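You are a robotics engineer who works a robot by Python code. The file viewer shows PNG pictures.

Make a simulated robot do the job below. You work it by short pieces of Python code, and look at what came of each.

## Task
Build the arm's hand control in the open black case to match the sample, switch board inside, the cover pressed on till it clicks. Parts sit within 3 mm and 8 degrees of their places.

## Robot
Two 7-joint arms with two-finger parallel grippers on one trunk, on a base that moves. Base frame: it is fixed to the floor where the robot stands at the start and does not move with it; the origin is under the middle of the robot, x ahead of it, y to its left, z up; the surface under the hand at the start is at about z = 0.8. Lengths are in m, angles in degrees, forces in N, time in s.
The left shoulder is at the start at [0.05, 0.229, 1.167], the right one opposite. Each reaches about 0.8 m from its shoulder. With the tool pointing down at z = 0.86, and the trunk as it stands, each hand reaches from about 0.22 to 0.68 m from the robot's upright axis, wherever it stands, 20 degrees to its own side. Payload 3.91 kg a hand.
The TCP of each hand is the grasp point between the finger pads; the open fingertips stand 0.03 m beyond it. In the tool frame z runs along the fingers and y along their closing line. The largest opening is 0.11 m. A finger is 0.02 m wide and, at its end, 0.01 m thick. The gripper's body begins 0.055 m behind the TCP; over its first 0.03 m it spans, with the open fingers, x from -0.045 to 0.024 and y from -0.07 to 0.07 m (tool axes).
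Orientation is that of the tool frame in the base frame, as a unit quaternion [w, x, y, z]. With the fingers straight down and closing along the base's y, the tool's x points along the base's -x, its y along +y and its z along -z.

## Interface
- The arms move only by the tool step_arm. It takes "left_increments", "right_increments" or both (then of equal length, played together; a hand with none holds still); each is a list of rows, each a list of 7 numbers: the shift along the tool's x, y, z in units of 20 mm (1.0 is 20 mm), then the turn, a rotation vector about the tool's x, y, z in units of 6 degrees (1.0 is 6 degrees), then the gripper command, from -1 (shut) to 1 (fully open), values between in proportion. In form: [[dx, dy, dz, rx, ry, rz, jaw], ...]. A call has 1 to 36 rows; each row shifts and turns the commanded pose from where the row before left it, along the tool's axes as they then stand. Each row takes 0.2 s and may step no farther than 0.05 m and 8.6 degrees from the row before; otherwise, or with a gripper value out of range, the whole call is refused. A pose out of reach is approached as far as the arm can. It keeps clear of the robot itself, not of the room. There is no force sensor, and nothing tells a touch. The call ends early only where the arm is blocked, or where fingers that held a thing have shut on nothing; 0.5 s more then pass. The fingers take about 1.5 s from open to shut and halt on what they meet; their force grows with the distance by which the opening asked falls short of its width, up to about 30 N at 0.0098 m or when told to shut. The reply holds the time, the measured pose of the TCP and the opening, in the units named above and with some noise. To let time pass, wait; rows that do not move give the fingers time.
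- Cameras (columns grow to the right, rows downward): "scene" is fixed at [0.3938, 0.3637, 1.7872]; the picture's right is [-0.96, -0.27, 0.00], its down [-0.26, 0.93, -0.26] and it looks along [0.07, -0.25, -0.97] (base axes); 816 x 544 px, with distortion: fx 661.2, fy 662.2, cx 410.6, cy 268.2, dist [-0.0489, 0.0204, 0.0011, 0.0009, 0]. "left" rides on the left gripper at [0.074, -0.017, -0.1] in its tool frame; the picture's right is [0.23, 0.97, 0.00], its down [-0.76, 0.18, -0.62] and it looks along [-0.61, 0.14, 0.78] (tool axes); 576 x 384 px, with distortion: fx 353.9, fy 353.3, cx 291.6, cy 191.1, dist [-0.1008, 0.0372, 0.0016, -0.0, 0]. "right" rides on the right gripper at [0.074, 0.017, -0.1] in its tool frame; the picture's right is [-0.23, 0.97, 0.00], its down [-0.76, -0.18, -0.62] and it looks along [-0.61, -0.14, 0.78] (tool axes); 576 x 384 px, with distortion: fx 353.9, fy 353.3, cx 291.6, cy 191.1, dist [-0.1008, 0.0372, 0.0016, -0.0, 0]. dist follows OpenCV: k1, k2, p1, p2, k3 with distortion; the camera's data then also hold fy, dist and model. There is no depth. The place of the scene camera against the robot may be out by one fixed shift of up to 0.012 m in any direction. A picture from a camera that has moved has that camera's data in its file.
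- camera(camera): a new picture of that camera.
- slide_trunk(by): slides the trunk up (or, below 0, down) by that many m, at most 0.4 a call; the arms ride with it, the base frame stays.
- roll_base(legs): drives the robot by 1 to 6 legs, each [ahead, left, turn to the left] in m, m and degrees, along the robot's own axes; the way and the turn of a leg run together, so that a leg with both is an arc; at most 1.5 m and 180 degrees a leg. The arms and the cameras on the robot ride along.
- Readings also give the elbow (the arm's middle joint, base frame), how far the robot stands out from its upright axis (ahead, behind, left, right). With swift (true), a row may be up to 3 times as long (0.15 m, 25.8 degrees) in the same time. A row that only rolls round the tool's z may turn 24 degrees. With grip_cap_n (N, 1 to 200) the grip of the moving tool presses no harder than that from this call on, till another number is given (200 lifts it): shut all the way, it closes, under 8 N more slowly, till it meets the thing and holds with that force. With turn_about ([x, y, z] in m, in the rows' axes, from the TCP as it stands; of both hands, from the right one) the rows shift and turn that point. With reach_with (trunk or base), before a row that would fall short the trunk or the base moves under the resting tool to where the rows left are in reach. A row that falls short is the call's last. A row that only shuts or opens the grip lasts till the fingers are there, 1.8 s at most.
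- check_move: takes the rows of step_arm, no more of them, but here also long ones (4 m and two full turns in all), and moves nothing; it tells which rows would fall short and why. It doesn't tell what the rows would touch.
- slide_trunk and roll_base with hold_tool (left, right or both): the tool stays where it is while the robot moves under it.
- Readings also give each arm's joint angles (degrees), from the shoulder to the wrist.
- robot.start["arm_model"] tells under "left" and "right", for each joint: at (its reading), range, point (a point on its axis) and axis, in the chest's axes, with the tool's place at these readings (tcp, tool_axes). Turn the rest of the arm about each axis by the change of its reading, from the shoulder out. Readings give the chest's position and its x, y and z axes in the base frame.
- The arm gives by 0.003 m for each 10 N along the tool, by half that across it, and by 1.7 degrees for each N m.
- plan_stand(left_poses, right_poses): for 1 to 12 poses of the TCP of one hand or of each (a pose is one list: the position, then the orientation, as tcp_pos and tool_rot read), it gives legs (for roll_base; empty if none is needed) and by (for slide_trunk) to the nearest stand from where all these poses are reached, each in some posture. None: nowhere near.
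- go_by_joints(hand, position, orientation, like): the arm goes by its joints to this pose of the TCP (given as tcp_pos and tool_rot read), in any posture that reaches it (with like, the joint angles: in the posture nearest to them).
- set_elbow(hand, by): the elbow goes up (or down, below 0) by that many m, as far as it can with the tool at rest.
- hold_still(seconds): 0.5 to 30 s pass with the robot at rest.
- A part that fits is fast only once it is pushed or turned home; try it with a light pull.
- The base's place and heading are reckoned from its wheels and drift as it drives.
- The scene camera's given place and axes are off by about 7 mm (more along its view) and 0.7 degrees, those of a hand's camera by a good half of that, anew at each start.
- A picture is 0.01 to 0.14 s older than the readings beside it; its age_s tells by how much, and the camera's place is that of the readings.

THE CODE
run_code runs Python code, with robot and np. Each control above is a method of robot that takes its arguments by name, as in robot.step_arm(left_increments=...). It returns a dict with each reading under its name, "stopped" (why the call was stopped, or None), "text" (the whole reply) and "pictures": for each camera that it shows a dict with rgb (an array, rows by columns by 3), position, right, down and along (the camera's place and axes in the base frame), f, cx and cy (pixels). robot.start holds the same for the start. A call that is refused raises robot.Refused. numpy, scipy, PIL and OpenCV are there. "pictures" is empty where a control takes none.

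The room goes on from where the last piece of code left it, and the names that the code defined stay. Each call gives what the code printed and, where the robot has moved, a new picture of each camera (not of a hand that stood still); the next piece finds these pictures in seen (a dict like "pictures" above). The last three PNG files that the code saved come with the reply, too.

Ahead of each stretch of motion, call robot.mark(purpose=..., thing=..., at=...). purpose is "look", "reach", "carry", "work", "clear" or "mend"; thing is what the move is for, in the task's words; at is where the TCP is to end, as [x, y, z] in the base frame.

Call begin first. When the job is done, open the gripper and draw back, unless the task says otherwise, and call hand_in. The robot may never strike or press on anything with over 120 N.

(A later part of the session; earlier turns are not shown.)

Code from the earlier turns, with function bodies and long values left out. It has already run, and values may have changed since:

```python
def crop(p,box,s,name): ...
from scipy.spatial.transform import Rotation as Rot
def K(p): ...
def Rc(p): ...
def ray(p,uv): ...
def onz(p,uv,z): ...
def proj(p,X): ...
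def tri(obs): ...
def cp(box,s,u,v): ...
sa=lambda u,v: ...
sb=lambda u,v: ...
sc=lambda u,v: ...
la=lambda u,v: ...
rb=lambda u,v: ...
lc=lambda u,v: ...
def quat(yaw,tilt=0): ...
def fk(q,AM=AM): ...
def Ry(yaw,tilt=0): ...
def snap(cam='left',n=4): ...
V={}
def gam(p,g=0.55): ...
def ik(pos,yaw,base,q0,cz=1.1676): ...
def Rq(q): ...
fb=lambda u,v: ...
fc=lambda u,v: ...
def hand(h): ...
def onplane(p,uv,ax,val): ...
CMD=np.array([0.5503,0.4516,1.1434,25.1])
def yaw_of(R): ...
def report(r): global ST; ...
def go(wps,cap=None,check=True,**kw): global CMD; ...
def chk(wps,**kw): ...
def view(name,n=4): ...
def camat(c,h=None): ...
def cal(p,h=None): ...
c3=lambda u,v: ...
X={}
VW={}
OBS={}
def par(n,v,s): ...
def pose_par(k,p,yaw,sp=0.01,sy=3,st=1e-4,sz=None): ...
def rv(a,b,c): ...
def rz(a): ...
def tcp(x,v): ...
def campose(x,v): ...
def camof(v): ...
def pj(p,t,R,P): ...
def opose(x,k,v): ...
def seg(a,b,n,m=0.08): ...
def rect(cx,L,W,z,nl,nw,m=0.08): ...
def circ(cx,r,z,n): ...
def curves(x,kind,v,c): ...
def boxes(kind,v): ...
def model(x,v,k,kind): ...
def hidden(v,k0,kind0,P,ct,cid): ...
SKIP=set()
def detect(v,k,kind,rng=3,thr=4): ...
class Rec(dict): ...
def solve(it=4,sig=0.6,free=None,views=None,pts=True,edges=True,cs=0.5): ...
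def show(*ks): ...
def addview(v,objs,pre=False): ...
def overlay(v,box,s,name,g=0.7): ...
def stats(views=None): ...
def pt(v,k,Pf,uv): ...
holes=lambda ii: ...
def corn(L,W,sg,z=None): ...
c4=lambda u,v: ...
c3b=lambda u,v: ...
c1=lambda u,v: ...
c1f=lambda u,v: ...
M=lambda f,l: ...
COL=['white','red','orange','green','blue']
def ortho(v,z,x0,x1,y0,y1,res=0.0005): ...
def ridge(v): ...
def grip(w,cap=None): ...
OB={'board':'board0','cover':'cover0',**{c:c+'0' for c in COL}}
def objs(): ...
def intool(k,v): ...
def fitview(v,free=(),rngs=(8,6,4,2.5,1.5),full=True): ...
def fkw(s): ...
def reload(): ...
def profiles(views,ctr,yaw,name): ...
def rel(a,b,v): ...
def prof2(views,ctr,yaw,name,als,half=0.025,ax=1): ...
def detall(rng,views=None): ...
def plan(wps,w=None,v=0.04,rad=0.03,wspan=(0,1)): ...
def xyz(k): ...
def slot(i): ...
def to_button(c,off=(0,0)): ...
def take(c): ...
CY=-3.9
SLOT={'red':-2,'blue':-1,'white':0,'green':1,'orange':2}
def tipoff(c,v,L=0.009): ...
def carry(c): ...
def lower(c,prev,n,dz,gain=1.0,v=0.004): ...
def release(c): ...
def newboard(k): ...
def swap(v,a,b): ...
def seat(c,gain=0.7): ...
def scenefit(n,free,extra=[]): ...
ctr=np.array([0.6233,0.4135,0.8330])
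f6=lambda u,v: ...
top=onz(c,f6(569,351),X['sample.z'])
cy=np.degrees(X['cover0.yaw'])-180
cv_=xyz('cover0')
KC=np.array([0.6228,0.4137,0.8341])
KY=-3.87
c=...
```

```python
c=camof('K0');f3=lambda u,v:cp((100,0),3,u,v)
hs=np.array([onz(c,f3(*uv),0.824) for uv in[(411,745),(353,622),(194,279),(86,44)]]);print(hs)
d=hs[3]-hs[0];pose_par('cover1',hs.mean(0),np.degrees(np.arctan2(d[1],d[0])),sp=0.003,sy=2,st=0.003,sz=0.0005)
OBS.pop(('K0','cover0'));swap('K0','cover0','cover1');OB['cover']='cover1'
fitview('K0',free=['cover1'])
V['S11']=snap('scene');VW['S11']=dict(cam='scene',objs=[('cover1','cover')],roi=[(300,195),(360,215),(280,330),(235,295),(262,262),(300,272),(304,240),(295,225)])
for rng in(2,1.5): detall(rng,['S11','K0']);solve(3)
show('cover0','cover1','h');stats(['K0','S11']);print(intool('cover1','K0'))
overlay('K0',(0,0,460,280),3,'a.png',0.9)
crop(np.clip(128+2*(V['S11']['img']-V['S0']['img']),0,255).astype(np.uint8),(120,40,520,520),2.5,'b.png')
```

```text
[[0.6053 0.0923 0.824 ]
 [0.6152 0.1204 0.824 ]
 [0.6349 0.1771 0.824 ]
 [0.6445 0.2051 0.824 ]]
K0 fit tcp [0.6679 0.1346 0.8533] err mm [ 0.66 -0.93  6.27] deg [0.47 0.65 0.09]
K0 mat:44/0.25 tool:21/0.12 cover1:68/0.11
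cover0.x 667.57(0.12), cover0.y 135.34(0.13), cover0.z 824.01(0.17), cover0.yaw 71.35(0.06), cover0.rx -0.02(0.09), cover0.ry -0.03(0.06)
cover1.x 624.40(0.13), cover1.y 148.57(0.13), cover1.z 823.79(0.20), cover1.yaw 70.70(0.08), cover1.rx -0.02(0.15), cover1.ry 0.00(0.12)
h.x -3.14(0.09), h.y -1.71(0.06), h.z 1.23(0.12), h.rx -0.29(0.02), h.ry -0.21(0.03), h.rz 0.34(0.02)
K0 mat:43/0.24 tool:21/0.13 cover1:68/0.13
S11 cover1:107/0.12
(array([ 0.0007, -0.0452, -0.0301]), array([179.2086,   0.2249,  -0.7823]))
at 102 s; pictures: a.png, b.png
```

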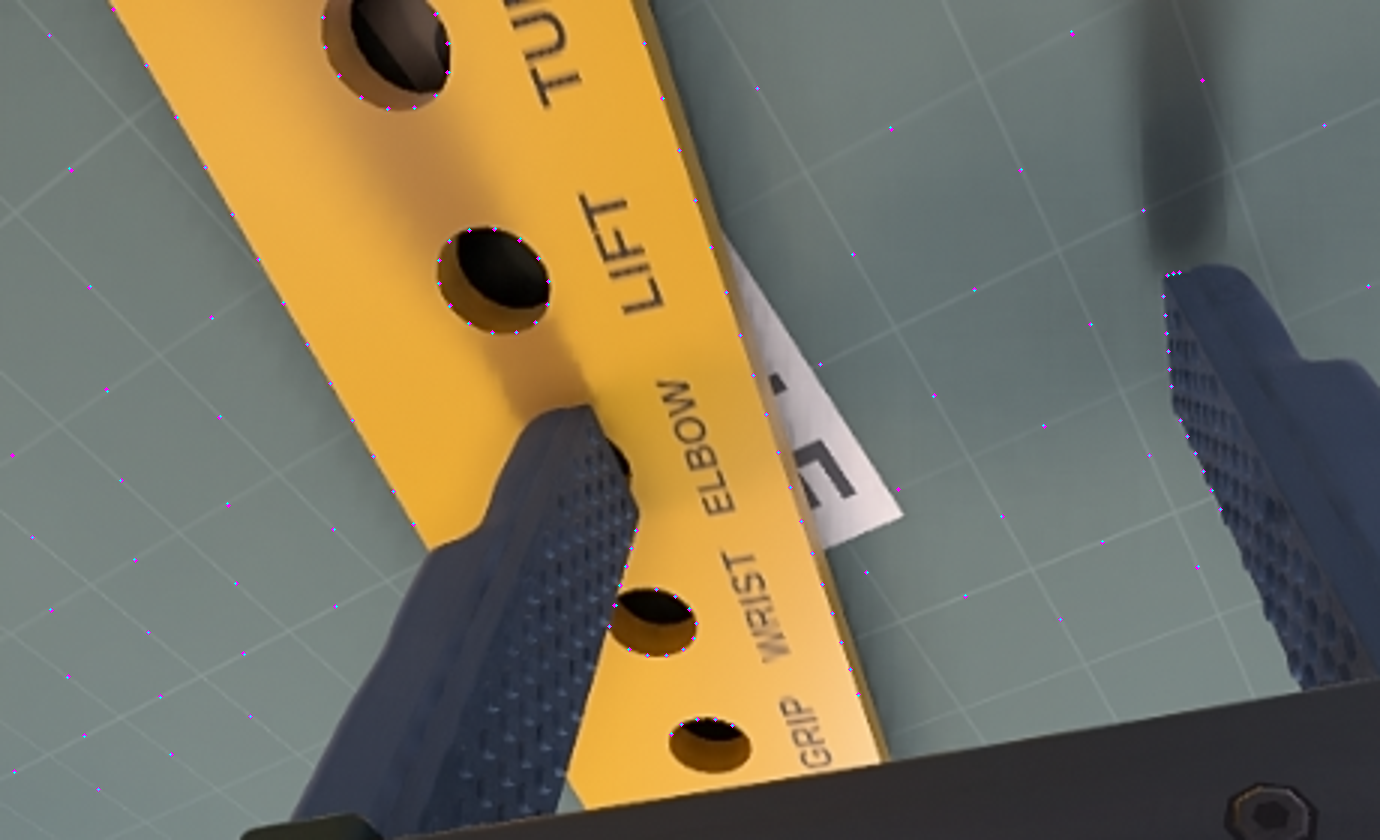

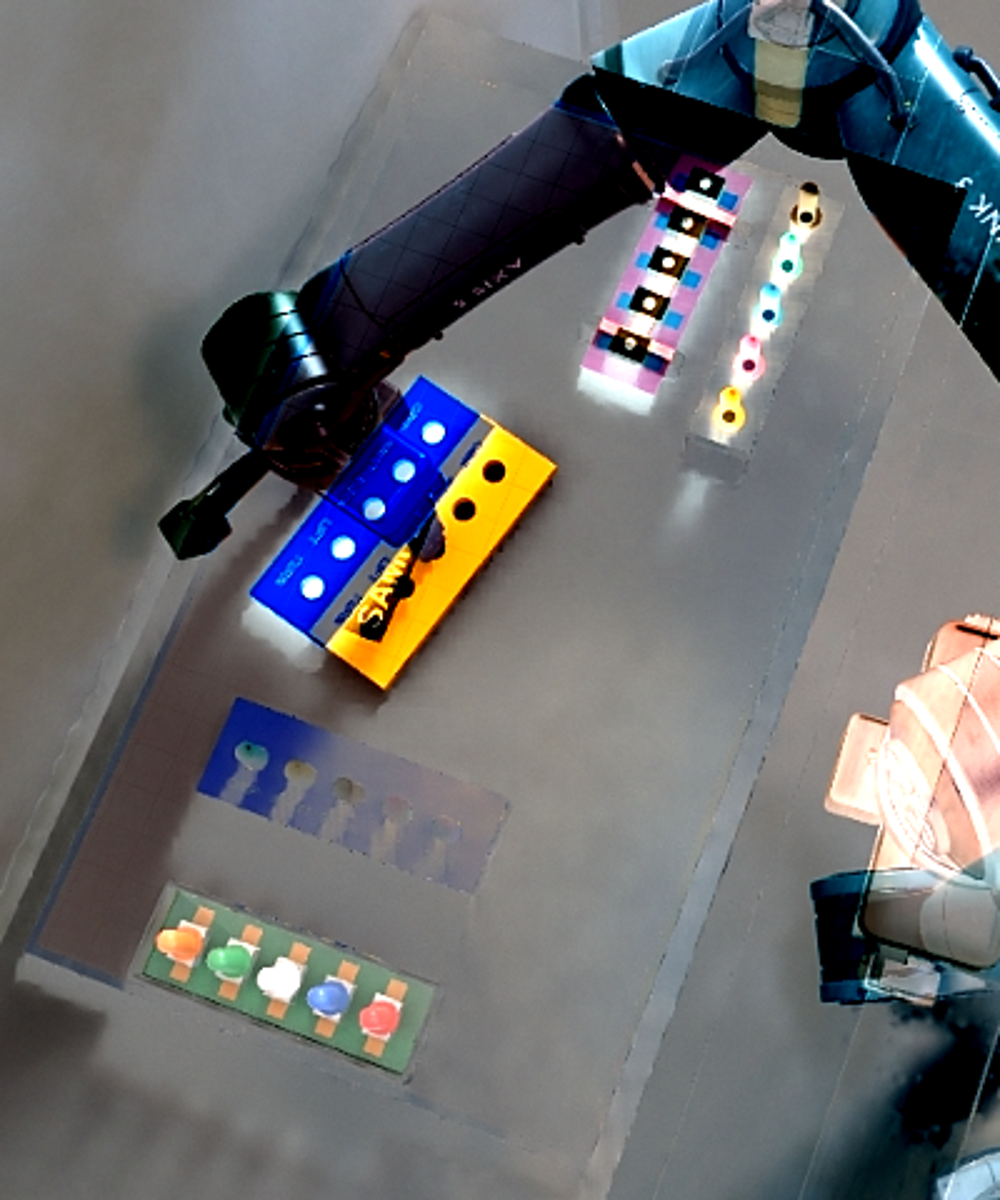

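```python
robot.mark(purpose='mend',thing='cover',at=[0.6244,0.1486,0.846])
go([[CMD[0],CMD[1],0.872,CMD[3]],[0.6240,0.1488,0.870,-109.3]],v=[0.012,0.02],rad=0.01);view('K1')
fitview('K1',full=False);print(intool('cover1','K1'))
overlay('K1',(100,0,460,280),3,'a.png',0.9)
```

```text
t 103.4 cmd [   0.624     0.1488    0.87   -109.3   ] err mm [ 1.9 -0.5 -0.7] deg [-0.16  0.03 -0.08] w 0.0766 stop None
   q [76.3, 74.6, -93.6, 102.8, -97.6, 74.6, -16.1] elbow [0.4403, -0.0733, 1.1431] chest [0.0851, 0.336, 1.1679]
K1 cam-based tcp err mm [-0.5 -0.6  0.4] [-0.2  -0.08 -0.18]
K1 fit tcp [0.6252 0.148  0.8694] err mm [ 1.24 -0.77 -0.57] deg [-0.2  -0.06 -0.13]
K1 mat:64/0.24 cover1:96/0.12 tool:30/0.12
(array([-0.0004, -0.0011, -0.0456]), array([-179.873 ,   -0.1657,    0.0992]))
at 103 s; pictures: scene, right, a.png
```

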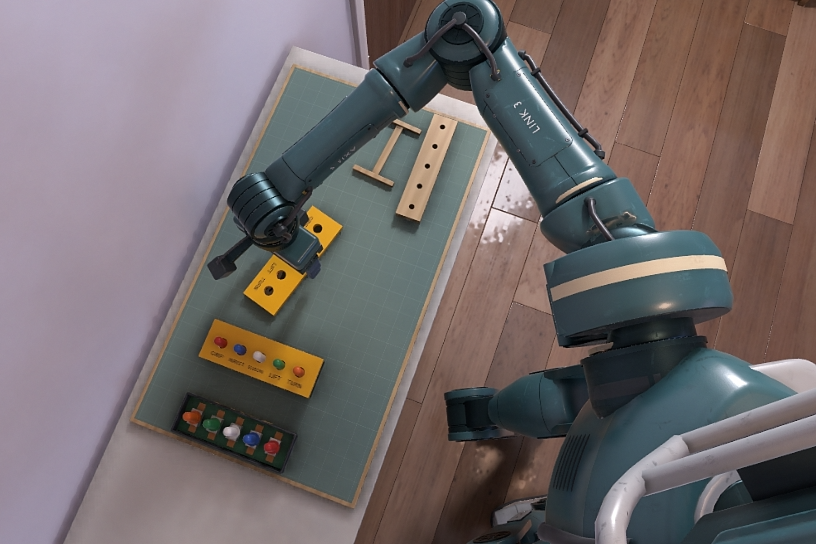

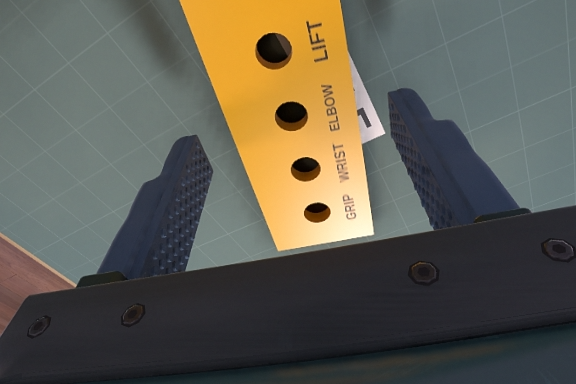

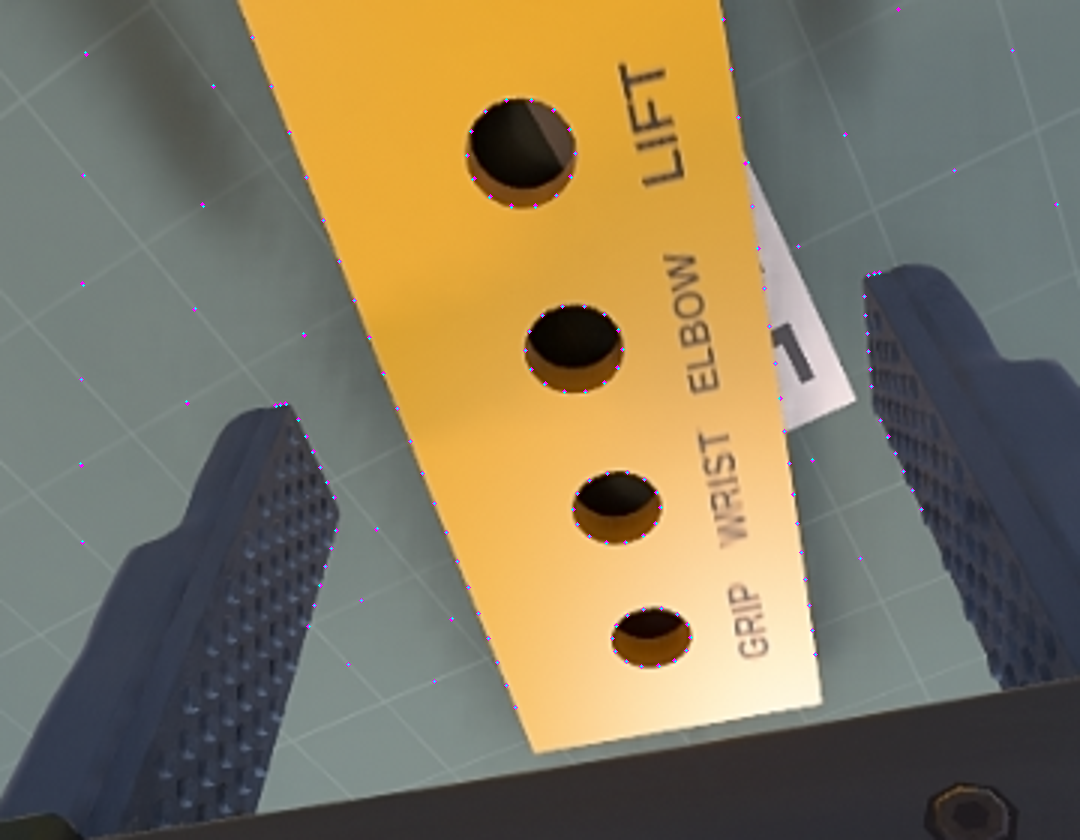

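```python
robot.mark(purpose='reach',thing='cover',at=[0.6244,0.1486,0.846])
go([[0.6234,0.1492,0.8466,-109.2]],v=0.01);view('K2')
fitview('K2',full=False);t0,e0=intool('cover1','K2');print(t0,e0)
o=OBS[('K2','cover1')]
if len(o['idx'])>50 and np.median(abs(o['res']))<0.25 and abs(t0[2]+0.022)<0.0015:
    grip(0.0);view('K3');pose_par('Hcov',[t0[0],0,t0[2]],180,sp=0.002,sy=1,st=0.02,sz=0.0005);OB['cover']='Hcov'
    fitview('K3',free=['Hcov']);show('Hcov');overlay('K3',(100,0,460,280),3,'a.png',0.9)
```

```text
t 104.3 cmd [   0.6234    0.1492    0.8466 -109.2   ] err mm [ 1.2  0.  -1.5] deg [-0.07  0.09 -0.18] w 0.0766 stop None
   q [73.7, 73.4, -94.6, 101.2, -99.0, 71.4, -15.9] elbow [0.445, -0.0671, 1.1354] chest [0.0851, 0.336, 1.1679]
K2 cam-based tcp err mm [ 0.4 -1.3 -1.3] [-0.16  0.09 -0.31]
K2 fit tcp [0.6239 0.1483 0.8458] err mm [ 0.5  -0.95 -0.77] deg [-0.17  0.07 -0.22]
K2 mat:45/0.26 cover1:75/0.13 tool:29/0.22
[-0.0005  0.0004 -0.022 ] [-179.8859   -0.1867   -0.0285]
t 105.4 cmd [   0.6234    0.1492    0.8466 -109.2   ] err mm [ 1.4 -0.3 -1.4] deg [-0.07  0.09 -0.34] w 0.0575 stop None
   q [73.6, 73.5, -94.5, 101.2, -98.9, 71.3, -16.0] elbow [0.445, -0.0671, 1.1354] chest [0.0851, 0.336, 1.1679]
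K3 cam-based tcp err mm [ 0.5 -2.1 -0.7] [-0.17  0.18 -0.3 ]
K3 fit tcp [0.6241 0.148  0.8457] err mm [ 0.67 -1.24 -0.88] deg [-0.12  0.08 -0.29]
K3 mat:46/0.26 Hcov:66/0.09 tool:5/0.14
Hcov.x -0.33(0.13), Hcov.y 0.01(0.05), Hcov.z -21.74(0.22), Hcov.yaw 180.15(0.08), Hcov.rx 0.11(0.50), Hcov.ry -0.13(0.22)
at 105 s; pictures: scene, right, a.png
```

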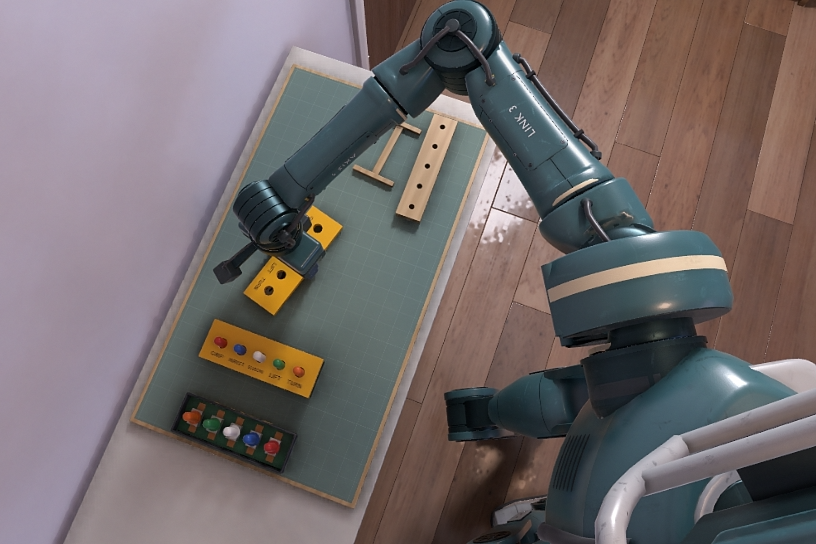

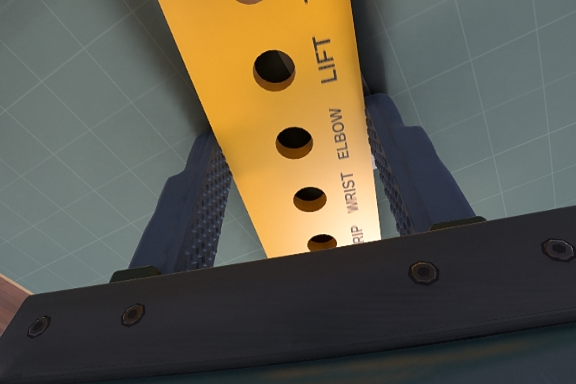

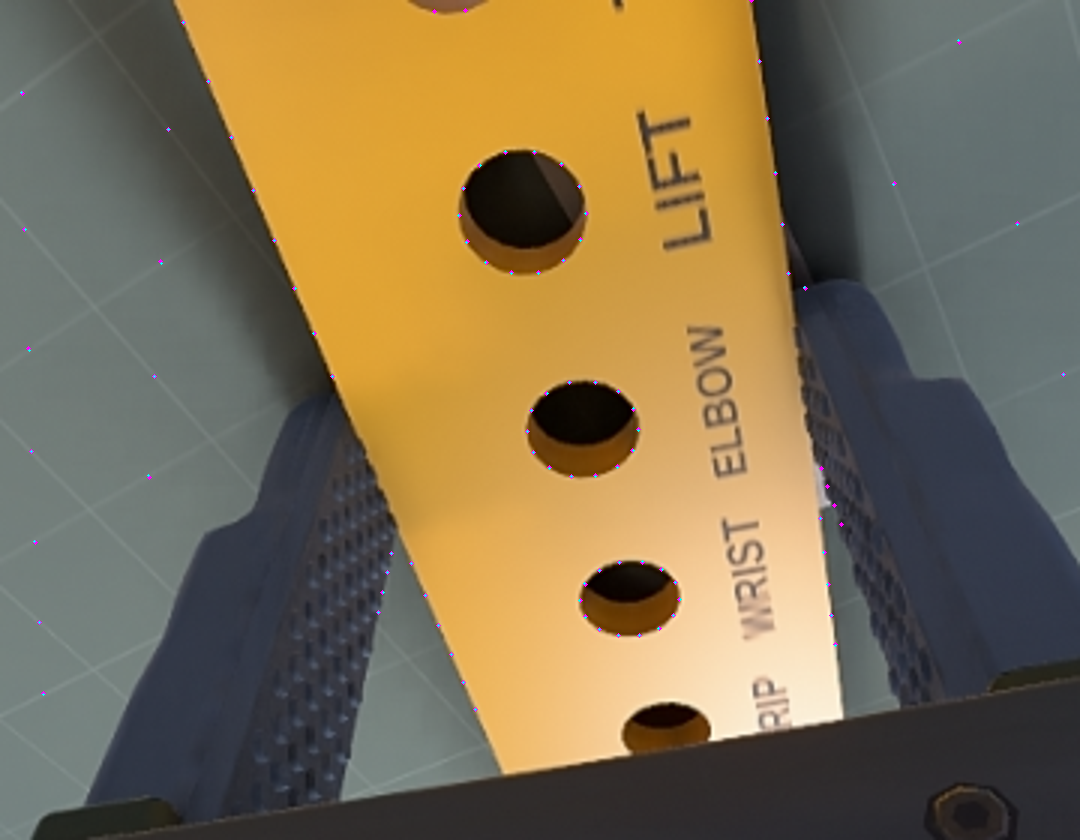

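```python
robot.mark(purpose='carry',thing='cover',at=[0.6225,0.4137,0.864])
wps=[[CMD[0],CMD[1],0.93,CMD[3]],[0.6224,0.4137,0.93,-183.6],[0.6224,0.4137,0.910,-183.6]];kw=dict(v=[0.015,0.035,0.006],rad=[0.025,0.012])
chk(wps,**kw);go(wps,**kw);view('K4')
pose_par('Hcov2',xyz('Hcov'),180.15,sp=0.0005,sy=0.3,st=0.01,sz=0.0003);OB['cover']='Hcov2'
fitview('K4',free=['Hcov2']);show('Hcov2')
def covpose(v):
    t,R=opose(X,OB['cover'],v);print(v,'cover - case mm',((t-KC)*1000).round(2),'yaw,pitch,roll',(Rot.from_matrix(R).as_euler('ZYX',degrees=True)-[KY,0,0]).round(2))
    print('  button - hole',{c:((xyz(OB[c])-t-R@[SLOT[c]*.03,0,-.008])[:2]*1000).round(2).tolist() for c in SLOT})
covpose('K4');overlay('K4',(0,0,576,280),2.5,'a.png',0.8)
V['S12']=snap('scene');crop(gam(V['S12'],0.7),(160,380,320,500),7,'b.png')
```

```text
24 every row is in reach
t 110.5 cmd [   0.6224    0.4137    0.91   -183.6   ] err mm [ 1.7  0.2 -1.4] deg [-0.11  0.    0.05] w 0.0575 stop None
   q [81.8, 32.8, -90.2, 84.0, -96.3, 84.8, 80.3] elbow [0.5358, 0.1254, 1.1322] chest [0.0857, 0.336, 1.1689]
K4 cam-based tcp err mm [-0.4 -1.9 -1.4] [-0.06  0.19 -0.05]
K4 fit tcp [0.6228 0.4124 0.9091] err mm [ 0.44 -1.25 -0.88] deg [-0.12  0.1  -0.05]
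K4 sample:28/0.11 mat:7/0.11 Hcov2:66/0.11 tool:5/0.12
Hcov2.x -0.35(0.11), Hcov2.y 0.05(0.05), Hcov2.z -21.74(0.18), Hcov2.yaw 180.17(0.08), Hcov2.rx 0.03(0.39), Hcov2.ry -0.09(0.20)
K4 cover - case mm [ 0.35 -1.37 53.28] yaw,pitch,roll [ 0.39  0.01 -0.1 ]
  button - hole {'red': [0.17, 1.09], 'blue': [0.95, 0.93], 'white': [0.35, 0.73], 'green': [0.69, 0.9], 'orange': [0.6, 1.24]}
at 111 s; pictures: scene, right, a.png, b.png
```

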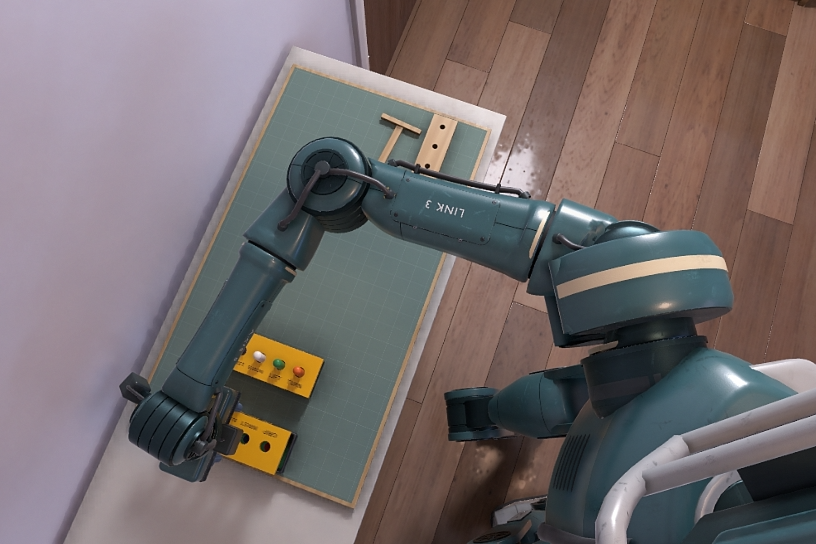

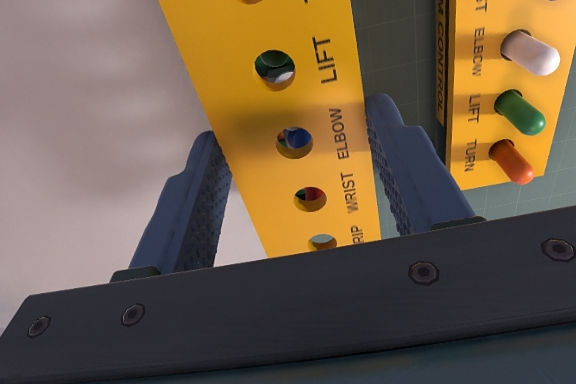

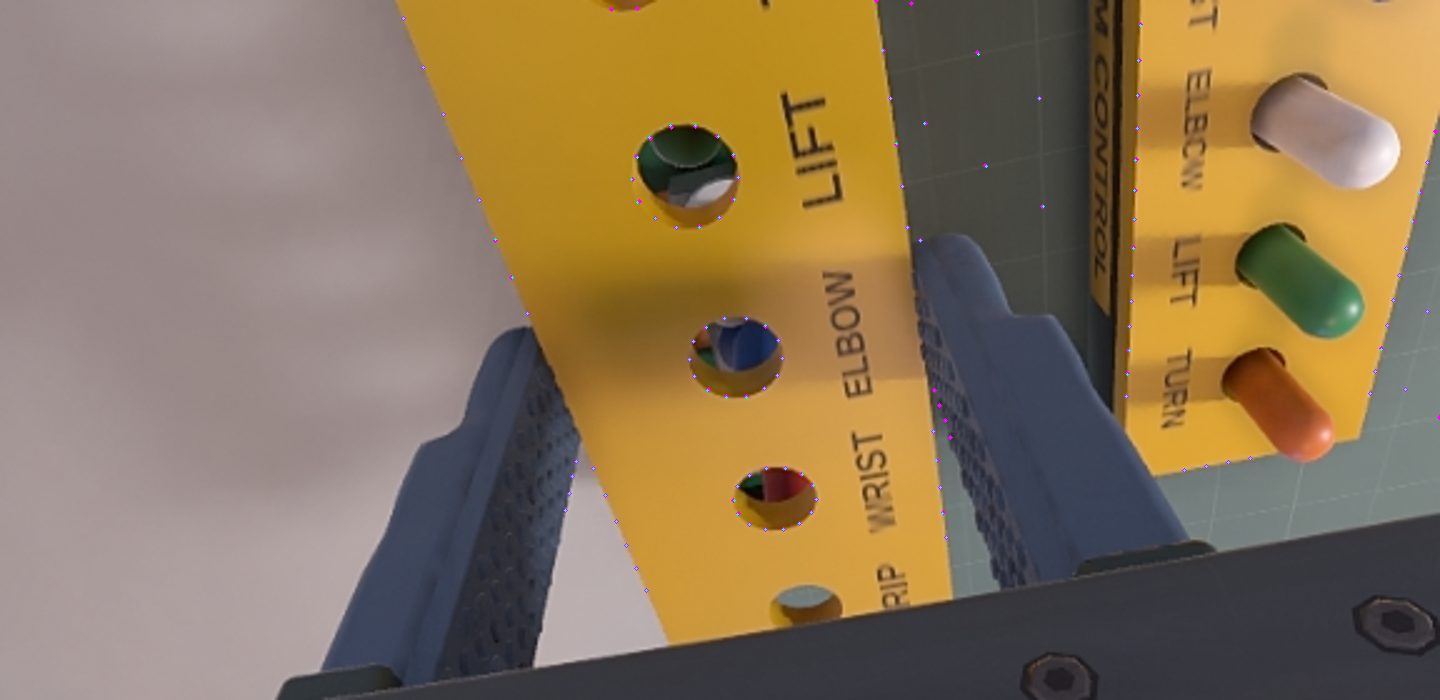

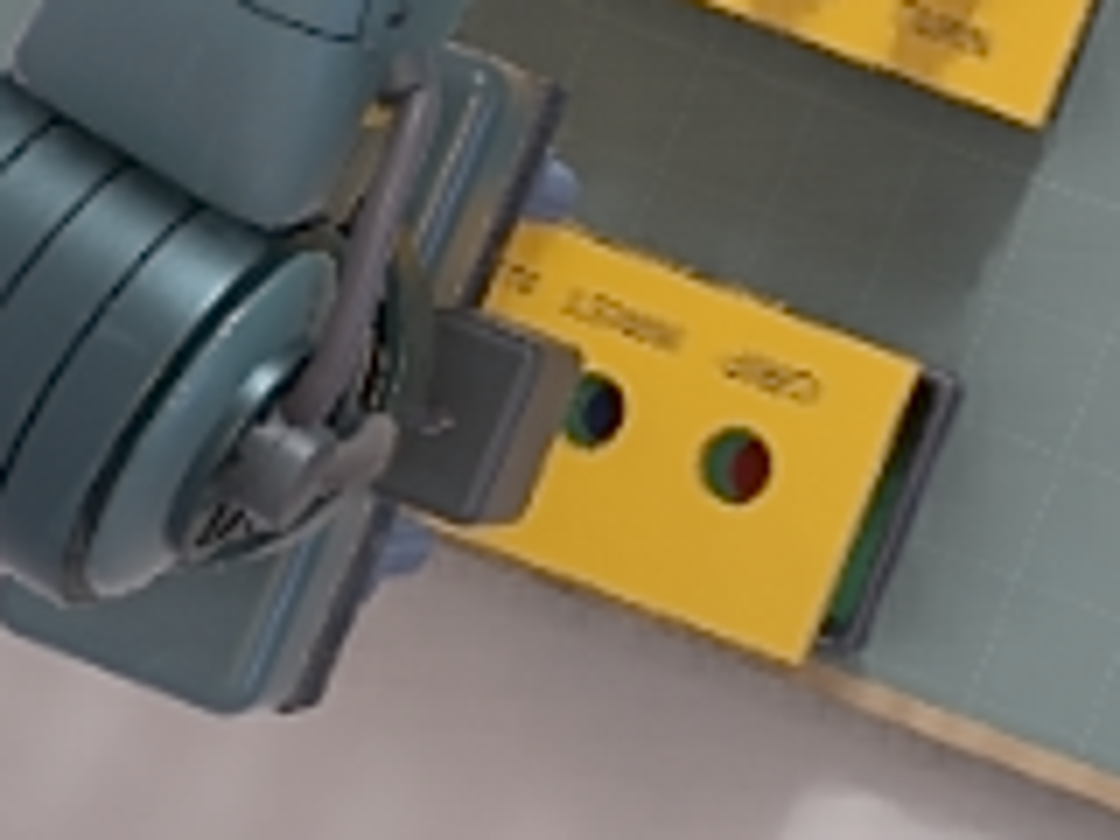

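```python
go([[0.6224,0.4146,0.906,-183.75],[0.6224,0.4146,0.8765,-183.75]],v=0.004,rad=0.001);view('K5')
for c in COL: pose_par(c+'5',xyz(c+'4'),0,sp=0.0005,sy=1e-3,st=0.01,sz=0.0003);OB[c]=c+'5'
fitview('K5',free=[c+'5' for c in COL],full=False)
def scov(n,v):
    V[n]=snap('scene');VW[n]=dict(cam='scene',hand=v,objs=[(OB['cover'],'cover')],roi=[(246,405),(310,425),(290,485),(240,462),(248,440)]);detect(n,OB['cover'],'cover',2)
    o=OBS[(n,OB['cover'])];m=o['cid']<4
    for k in('idx','uv','n','cid'): o[k]=o[k][m]
    P_,_,_,ct,cR=model(X,n,OB['cover'],'cover');f=lambda d:((pj(V[n],ct,cR,P_[o['idx']]+d)-o['uv'])*o['n']).sum(1);r0=f(0)
    J=np.array([f(d)-r0 for d in np.eye(3)[:2]*1e-3]).T;print('scene says shift mm',len(r0),-np.linalg.lstsq(J,r0,rcond=None)[0]);OBS.pop((n,OB['cover']))
    crop(gam(V[n],0.7),(160,380,320,500),6,'b.png')
covpose('K5');scov('S13','K5');overlay('K5',(0,0,576,280),2.5,'a.png',0.8)
```

```text
t 112.6 cmd [   0.6224    0.4146    0.8765 -183.75  ] err mm [1.5 0.4 0.2] deg [-0.12 -0.11  0.2 ] w 0.0575 stop None
   q [78.7, 31.8, -91.4, 81.8, -98.5, 81.5, 79.6] elbow [0.5303, 0.13, 1.1151] chest [0.0857, 0.336, 1.1689]
K5 cam-based tcp err mm [ 0.1 -2.2 -0.2] [-0.09  0.03  0.08]
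K5 fit tcp [0.6236 0.4137 0.8761] err mm [ 1.22 -0.88 -0.4 ] deg [-0.11 -0.    0.08]
K5 sample:15/0.01 mat:4/0.08 Hcov2:44/0.12 white5:18/0.29 green5:18/0.17 orange5:4/0.11 blue5:18/0.20 tool:5/0.13
K5 cover - case mm [ 1.17 -0.09 20.26] yaw,pitch,roll [ 0.37 -0.1  -0.09]
  button - hole {'red': [-0.67, -0.21], 'blue': [-0.08, -0.57], 'white': [-0.73, -0.48], 'green': [-0.3, -0.42], 'orange': [-0.45, -0.07]}
scene says shift mm 27 [-0.762  -0.0467]
at 113 s; pictures: scene, right, b.png, a.png
```

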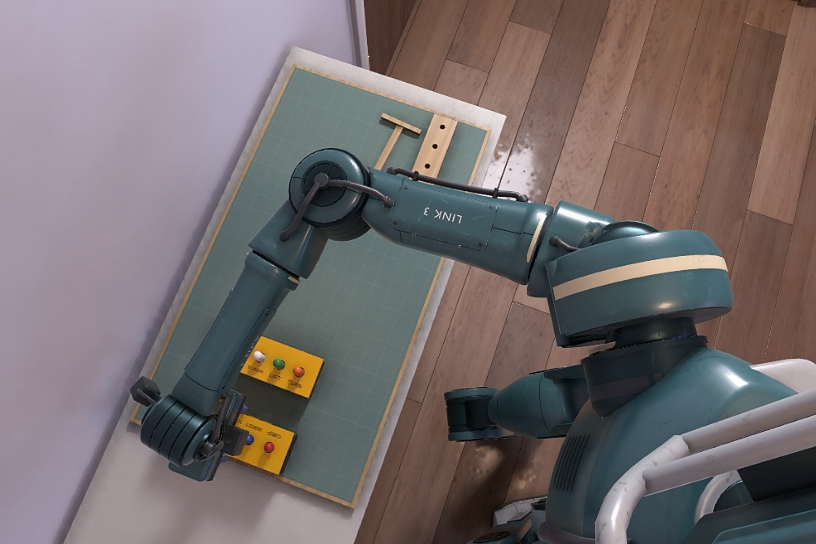

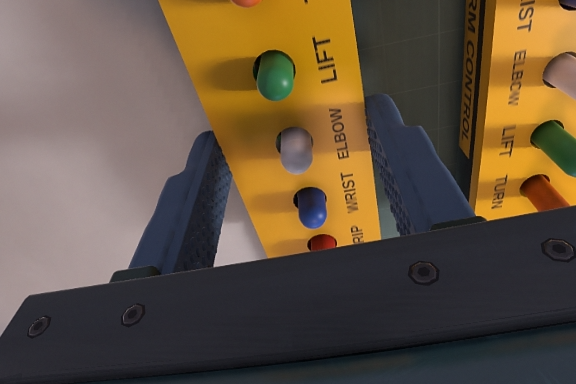

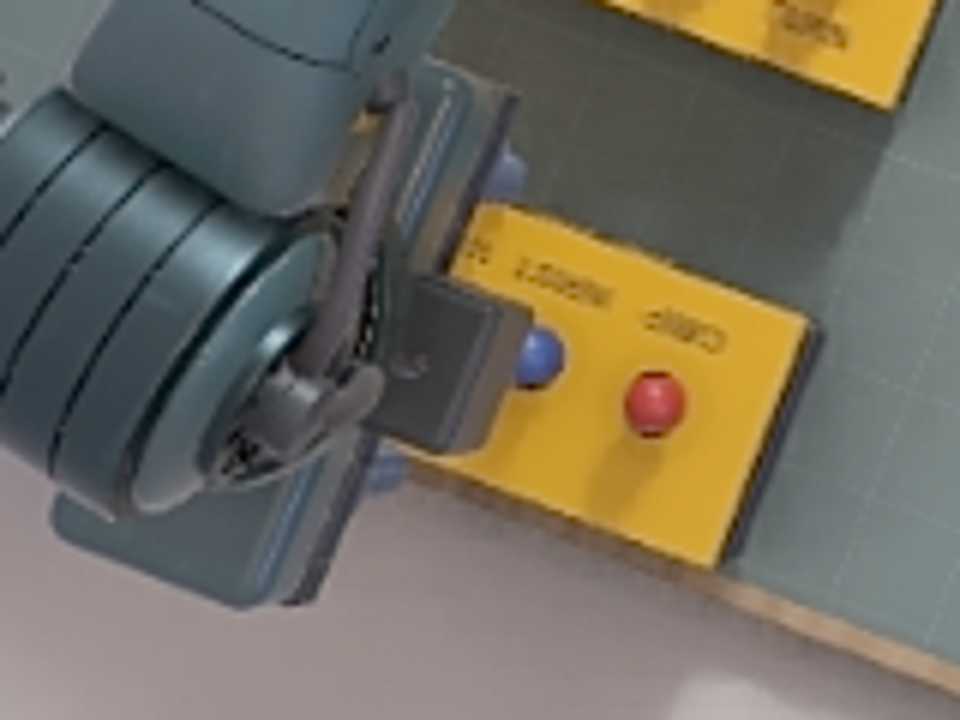

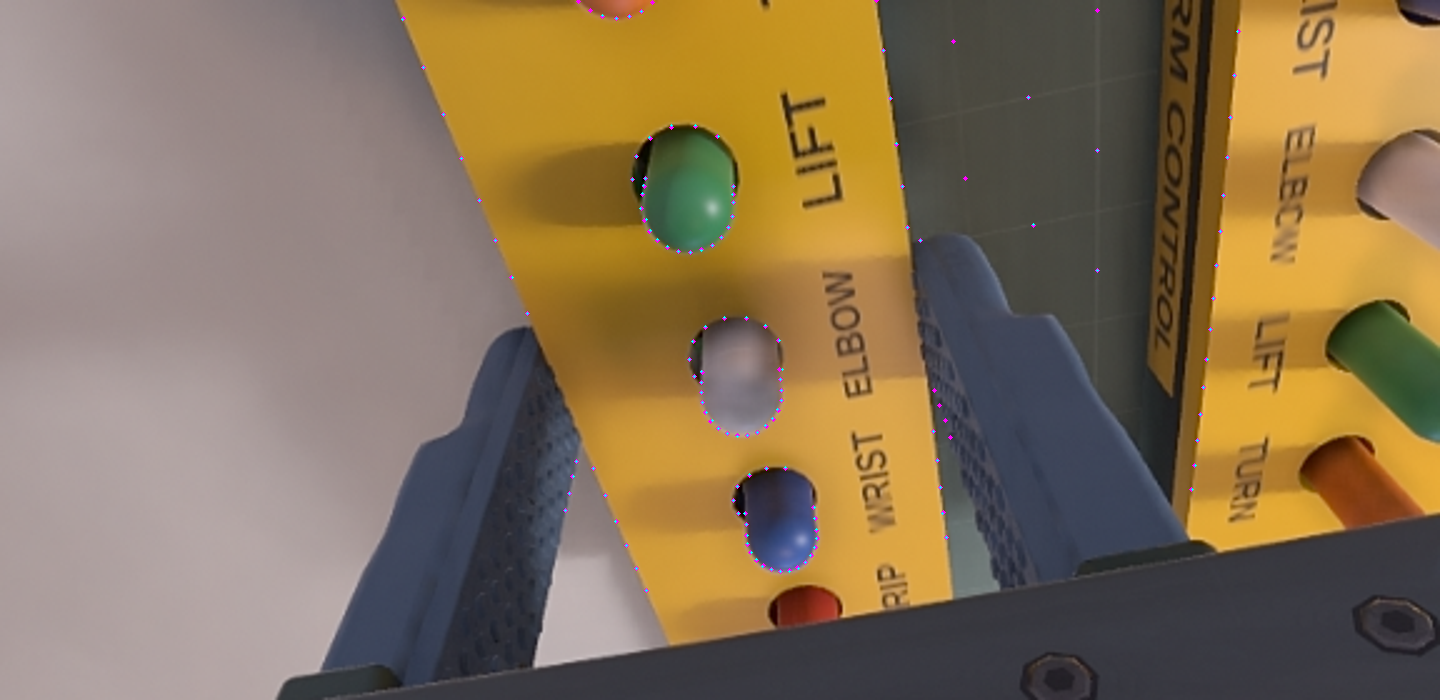

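```python
go([[0.6217,0.4146,0.8745,-184.03],[0.6217,0.4146,0.8655,-184.03]],v=0.002,rad=0.001);view('K6')
pose_par('Hcov3',xyz('Hcov2'),180.17,sp=0.0003,sy=0.2,st=0.02,sz=0.0003);OB['cover']='Hcov3'
for c in COL: pose_par(c+'6',xyz(c+'5'),0,sp=0.0003,sy=1e-3,st=0.01,sz=0.0002);OB[c]=c+'6'
fitview('K6',free=['Hcov3']+[c+'6' for c in COL],full=False);show('Hcov3')
covpose('K6');scov('S14','K6');overlay('K6',(0,0,576,280),2.5,'a.png',0.8)
```

```text
t 114.1 cmd [   0.6217    0.4146    0.8655 -184.03  ] err mm [ 0.6  0.  -0.2] deg [ 0.11 -0.23 -0.1 ] w 0.0575 stop None
   q [78.7, 31.5, -93.3, 81.4, -98.4, 79.6, 80.2] elbow [0.5294, 0.1364, 1.1098] chest [0.0852, 0.3359, 1.1687]
K6 cam-based tcp err mm [ 0.5 -2.1  0.9] [-0.1  -0.06 -0.01]
K6 fit tcp [0.6229 0.414  0.866 ] err mm [ 1.2  -0.56  0.5 ] deg [-0.05 -0.14 -0.08]
K6 sample:14/0.12 mat:5/0.01 Hcov3:37/0.03 white6:25/0.14 green6:26/0.22 orange6:7/0.21 blue6:15/0.12 tool:5/0.12
Hcov3.x -0.46(0.11), Hcov3.y 0.03(0.07), Hcov3.z -21.77(0.19), Hcov3.yaw 180.15(0.08), Hcov3.rx 0.02(0.61), Hcov3.ry -0.14(0.29)
K6 cover - case mm [ 0.61  0.25 10.13] yaw,pitch,roll [-0.09 -0.28 -0.02]
  button - hole {'red': [-0.17, -1.04], 'blue': [0.42, -1.25], 'white': [-0.23, -0.86], 'green': [0.17, -0.66], 'orange': [0.01, -0.06]}
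scene says shift mm 27 [-0.7266  0.0922]
at 114 s; pictures: scene, right, b.png, a.png
```

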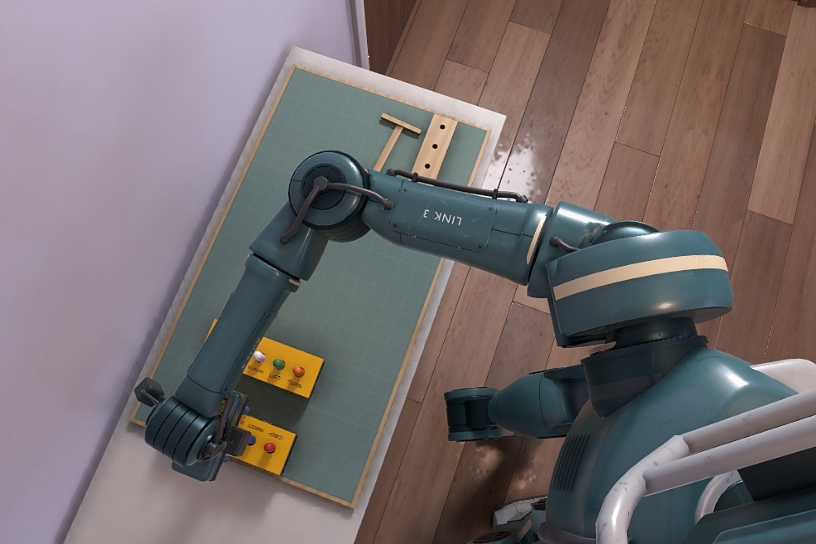

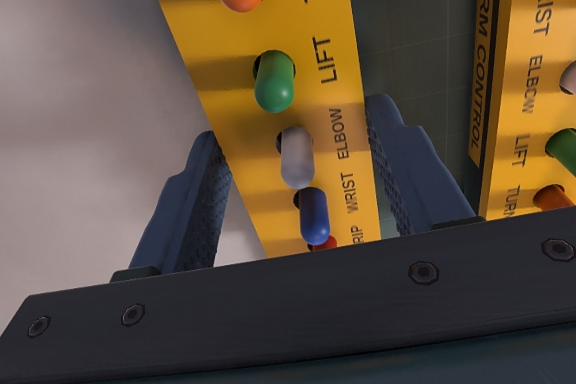

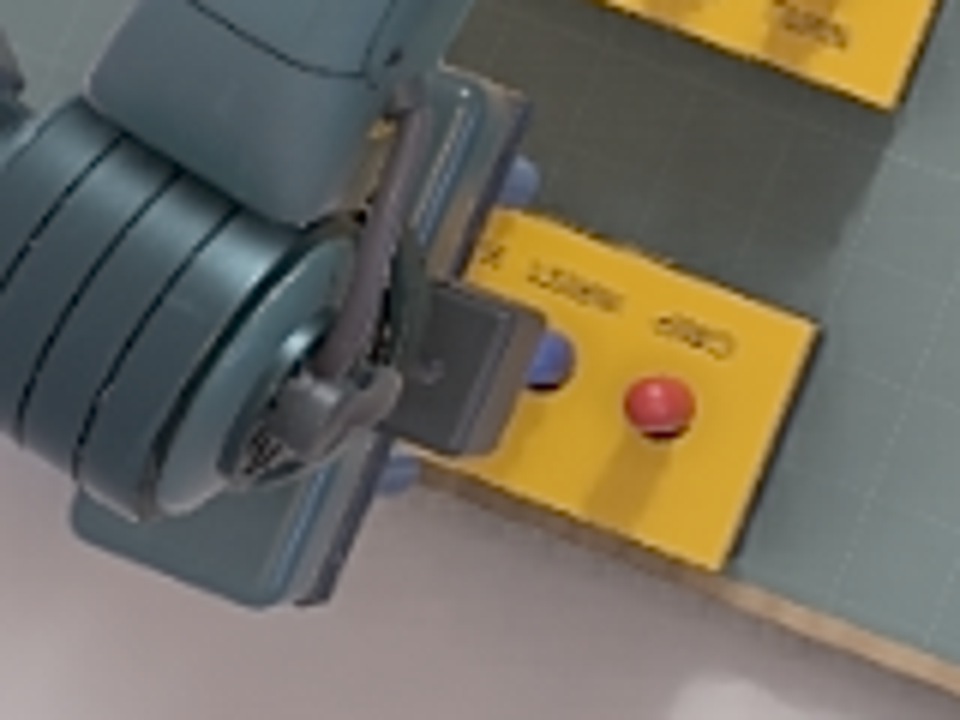

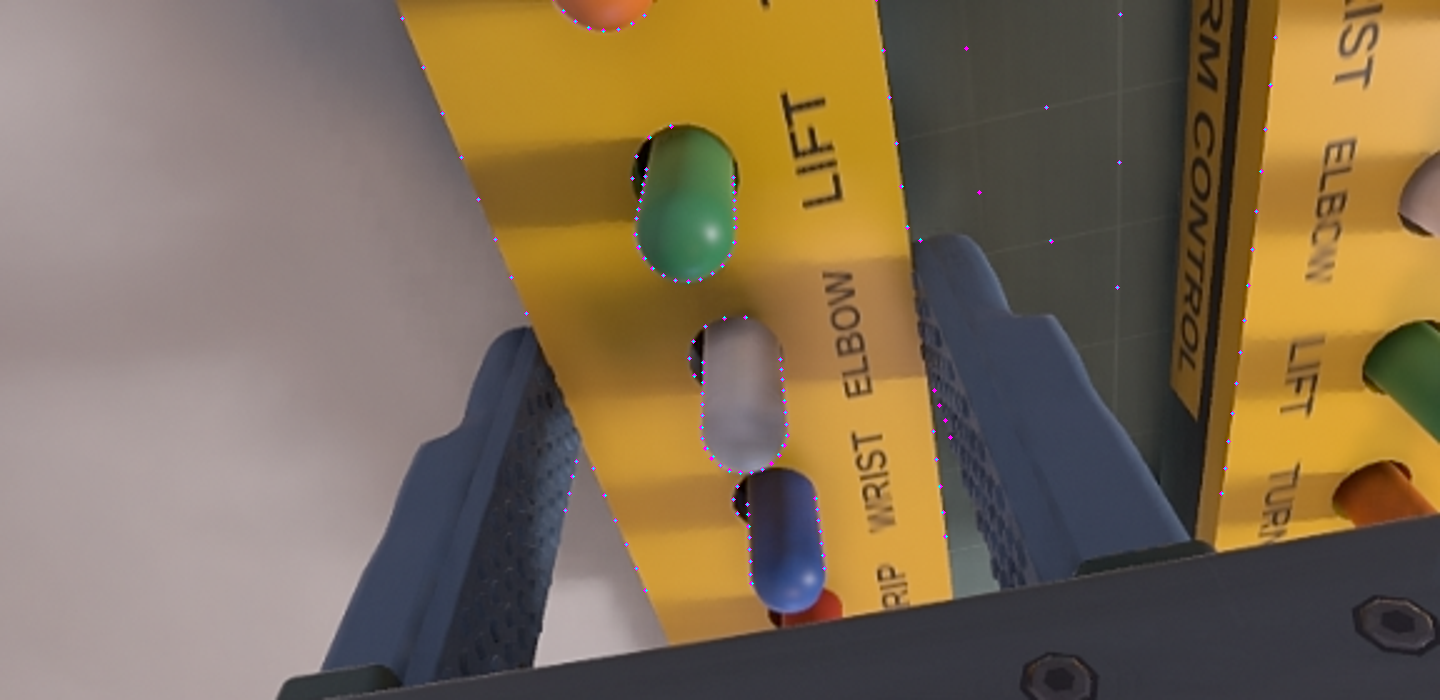

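```python
robot.mark(purpose='work',thing='cover (press on till it clicks)',at=[0.6217,0.4146,0.864])
go([[0.6217,0.4145,0.8560,-184.03]],v=0.002);view('K7')
NC=[3]
def covfit(n,sn):
    o=OB['cover'];NC[0]+=1;k='Hcov%d'%NC[0];pose_par(k,xyz(o),180.16,sp=0.0003,sy=0.2,st=0.02,sz=0.002);OB['cover']=k
    fitview(n,free=[k],full=False);show(k);covpose(n);scov(sn,n);overlay(n,(0,0,576,280),2.5,'a.png',0.8)
covfit('K7','S15')
```

```text
t 115.3 cmd [   0.6217    0.4145    0.856  -184.03  ] err mm [ 1.7 -0.4  7.6] deg [ 0.11 -0.12 -0.1 ] w 0.0575 stop None
   q [78.4, 31.3, -93.2, 80.9, -98.4, 79.4, 80.0] elbow [0.5324, 0.1355, 1.1101] chest [0.0838, 0.3364, 1.1683]
K7 cam-based tcp err mm [ 1.  -1.2  8.2] [-0.05 -0.02 -0.11]
K7 fit tcp [0.6226 0.4138 0.8638] err mm [ 0.91 -0.73  7.79] deg [-0.   -0.04 -0.12]
K7 sample:14/0.12 mat:5/0.01 Hcov4:34/0.01 white6:28/0.14 green6:26/0.24 orange6:7/0.24 blue6:14/0.15 tool:5/0.13
Hcov4.x -0.49(0.14), Hcov4.y 0.03(0.07), Hcov4.z -21.76(0.26), Hcov4.yaw 180.15(0.09), Hcov4.rx -0.02(0.73), Hcov4.ry -0.13(0.31)
K7 cover - case mm [0.31 0.01 7.93] yaw,pitch,roll [-0.14 -0.16 -0.02]
  button - hole {'red': [0.15, -0.84], 'blue': [0.73, -1.03], 'white': [0.08, -0.61], 'green': [0.48, -0.39], 'orange': [0.33, 0.23]}
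scene says shift mm 28 [-0.6829 -0.0137]
at 115 s; pictures: scene, b.png, a.png
```

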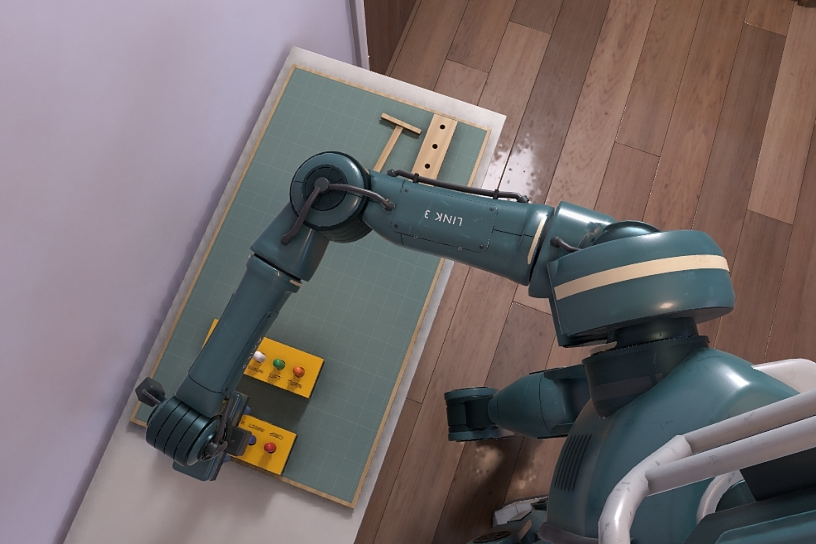

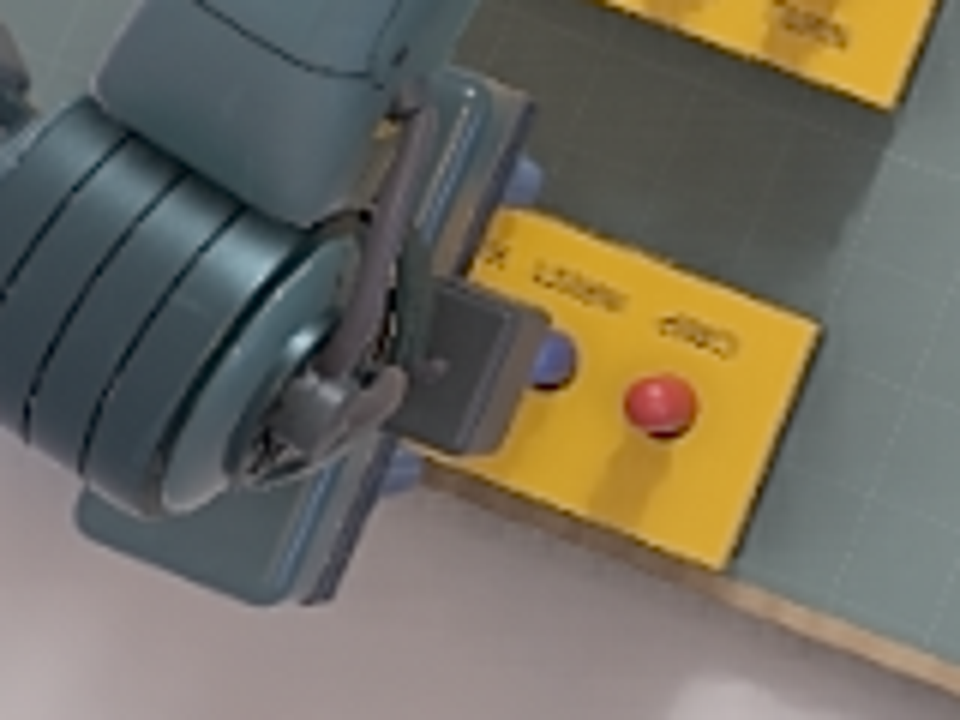

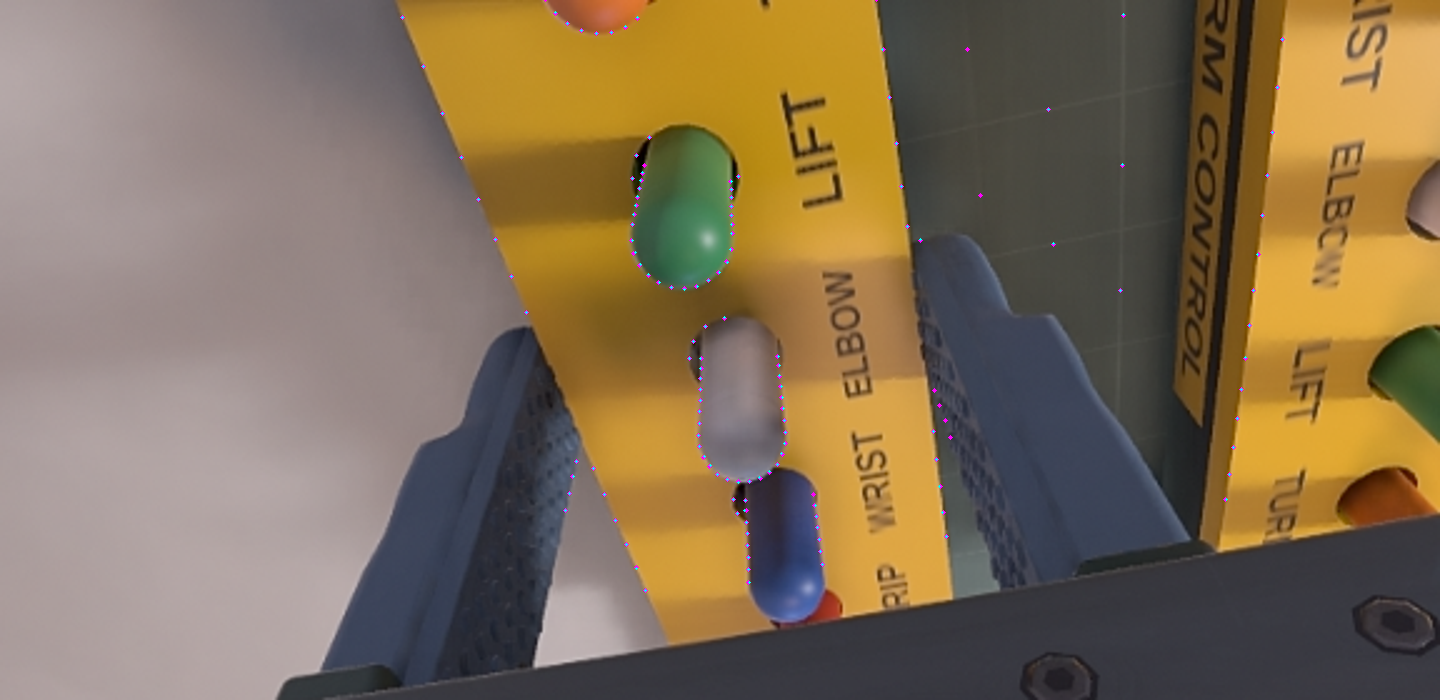

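```python
robot.mark(purpose='work',thing='cover (light pull to check the click)',at=[0.6217,0.4145,0.866])
go([[0.6217,0.4145,0.8668,-184.03]],v=0.003);view('K8')
covfit('K8','S16')
```

```text
t 116.4 cmd [   0.6217    0.4145    0.8668 -184.03  ] err mm [ 0.8  0.  -2. ] deg [-0.11  0.12 -0.1 ] w 0.0575 stop None
   q [78.7, 31.4, -93.2, 81.3, -98.3, 79.9, 80.2] elbow [0.5327, 0.1343, 1.1116] chest [0.0849, 0.3361, 1.167]
K8 cam-based tcp err mm [ 0.7  0.3 -0.5] [-0.17 -0.    0.04]
K8 fit tcp [0.6225 0.4142 0.8652] err mm [ 0.81 -0.27 -1.64] deg [-0.17  0.05 -0.06]
K8 sample:14/0.06 mat:5/0.01 Hcov5:35/0.01 white6:26/0.13 green6:26/0.24 orange6:6/0.13 blue6:15/0.13 tool:5/0.12
Hcov5.x -0.50(0.13), Hcov5.y 0.02(0.07), Hcov5.z -21.71(0.26), Hcov5.yaw 180.14(0.08), Hcov5.rx -0.12(0.72), Hcov5.ry -0.12(0.30)
K8 cover - case mm [0.19 0.41 9.35] yaw,pitch,roll [-0.08 -0.08 -0.29]
  button - hole {'red': [0.29, -1.15], 'blue': [0.87, -1.36], 'white': [0.22, -0.97], 'green': [0.62, -0.79], 'orange': [0.46, -0.19]}
scene says shift mm 28 [-0.6598  0.0489]
at 116 s; pictures: scene, b.png, a.png
```

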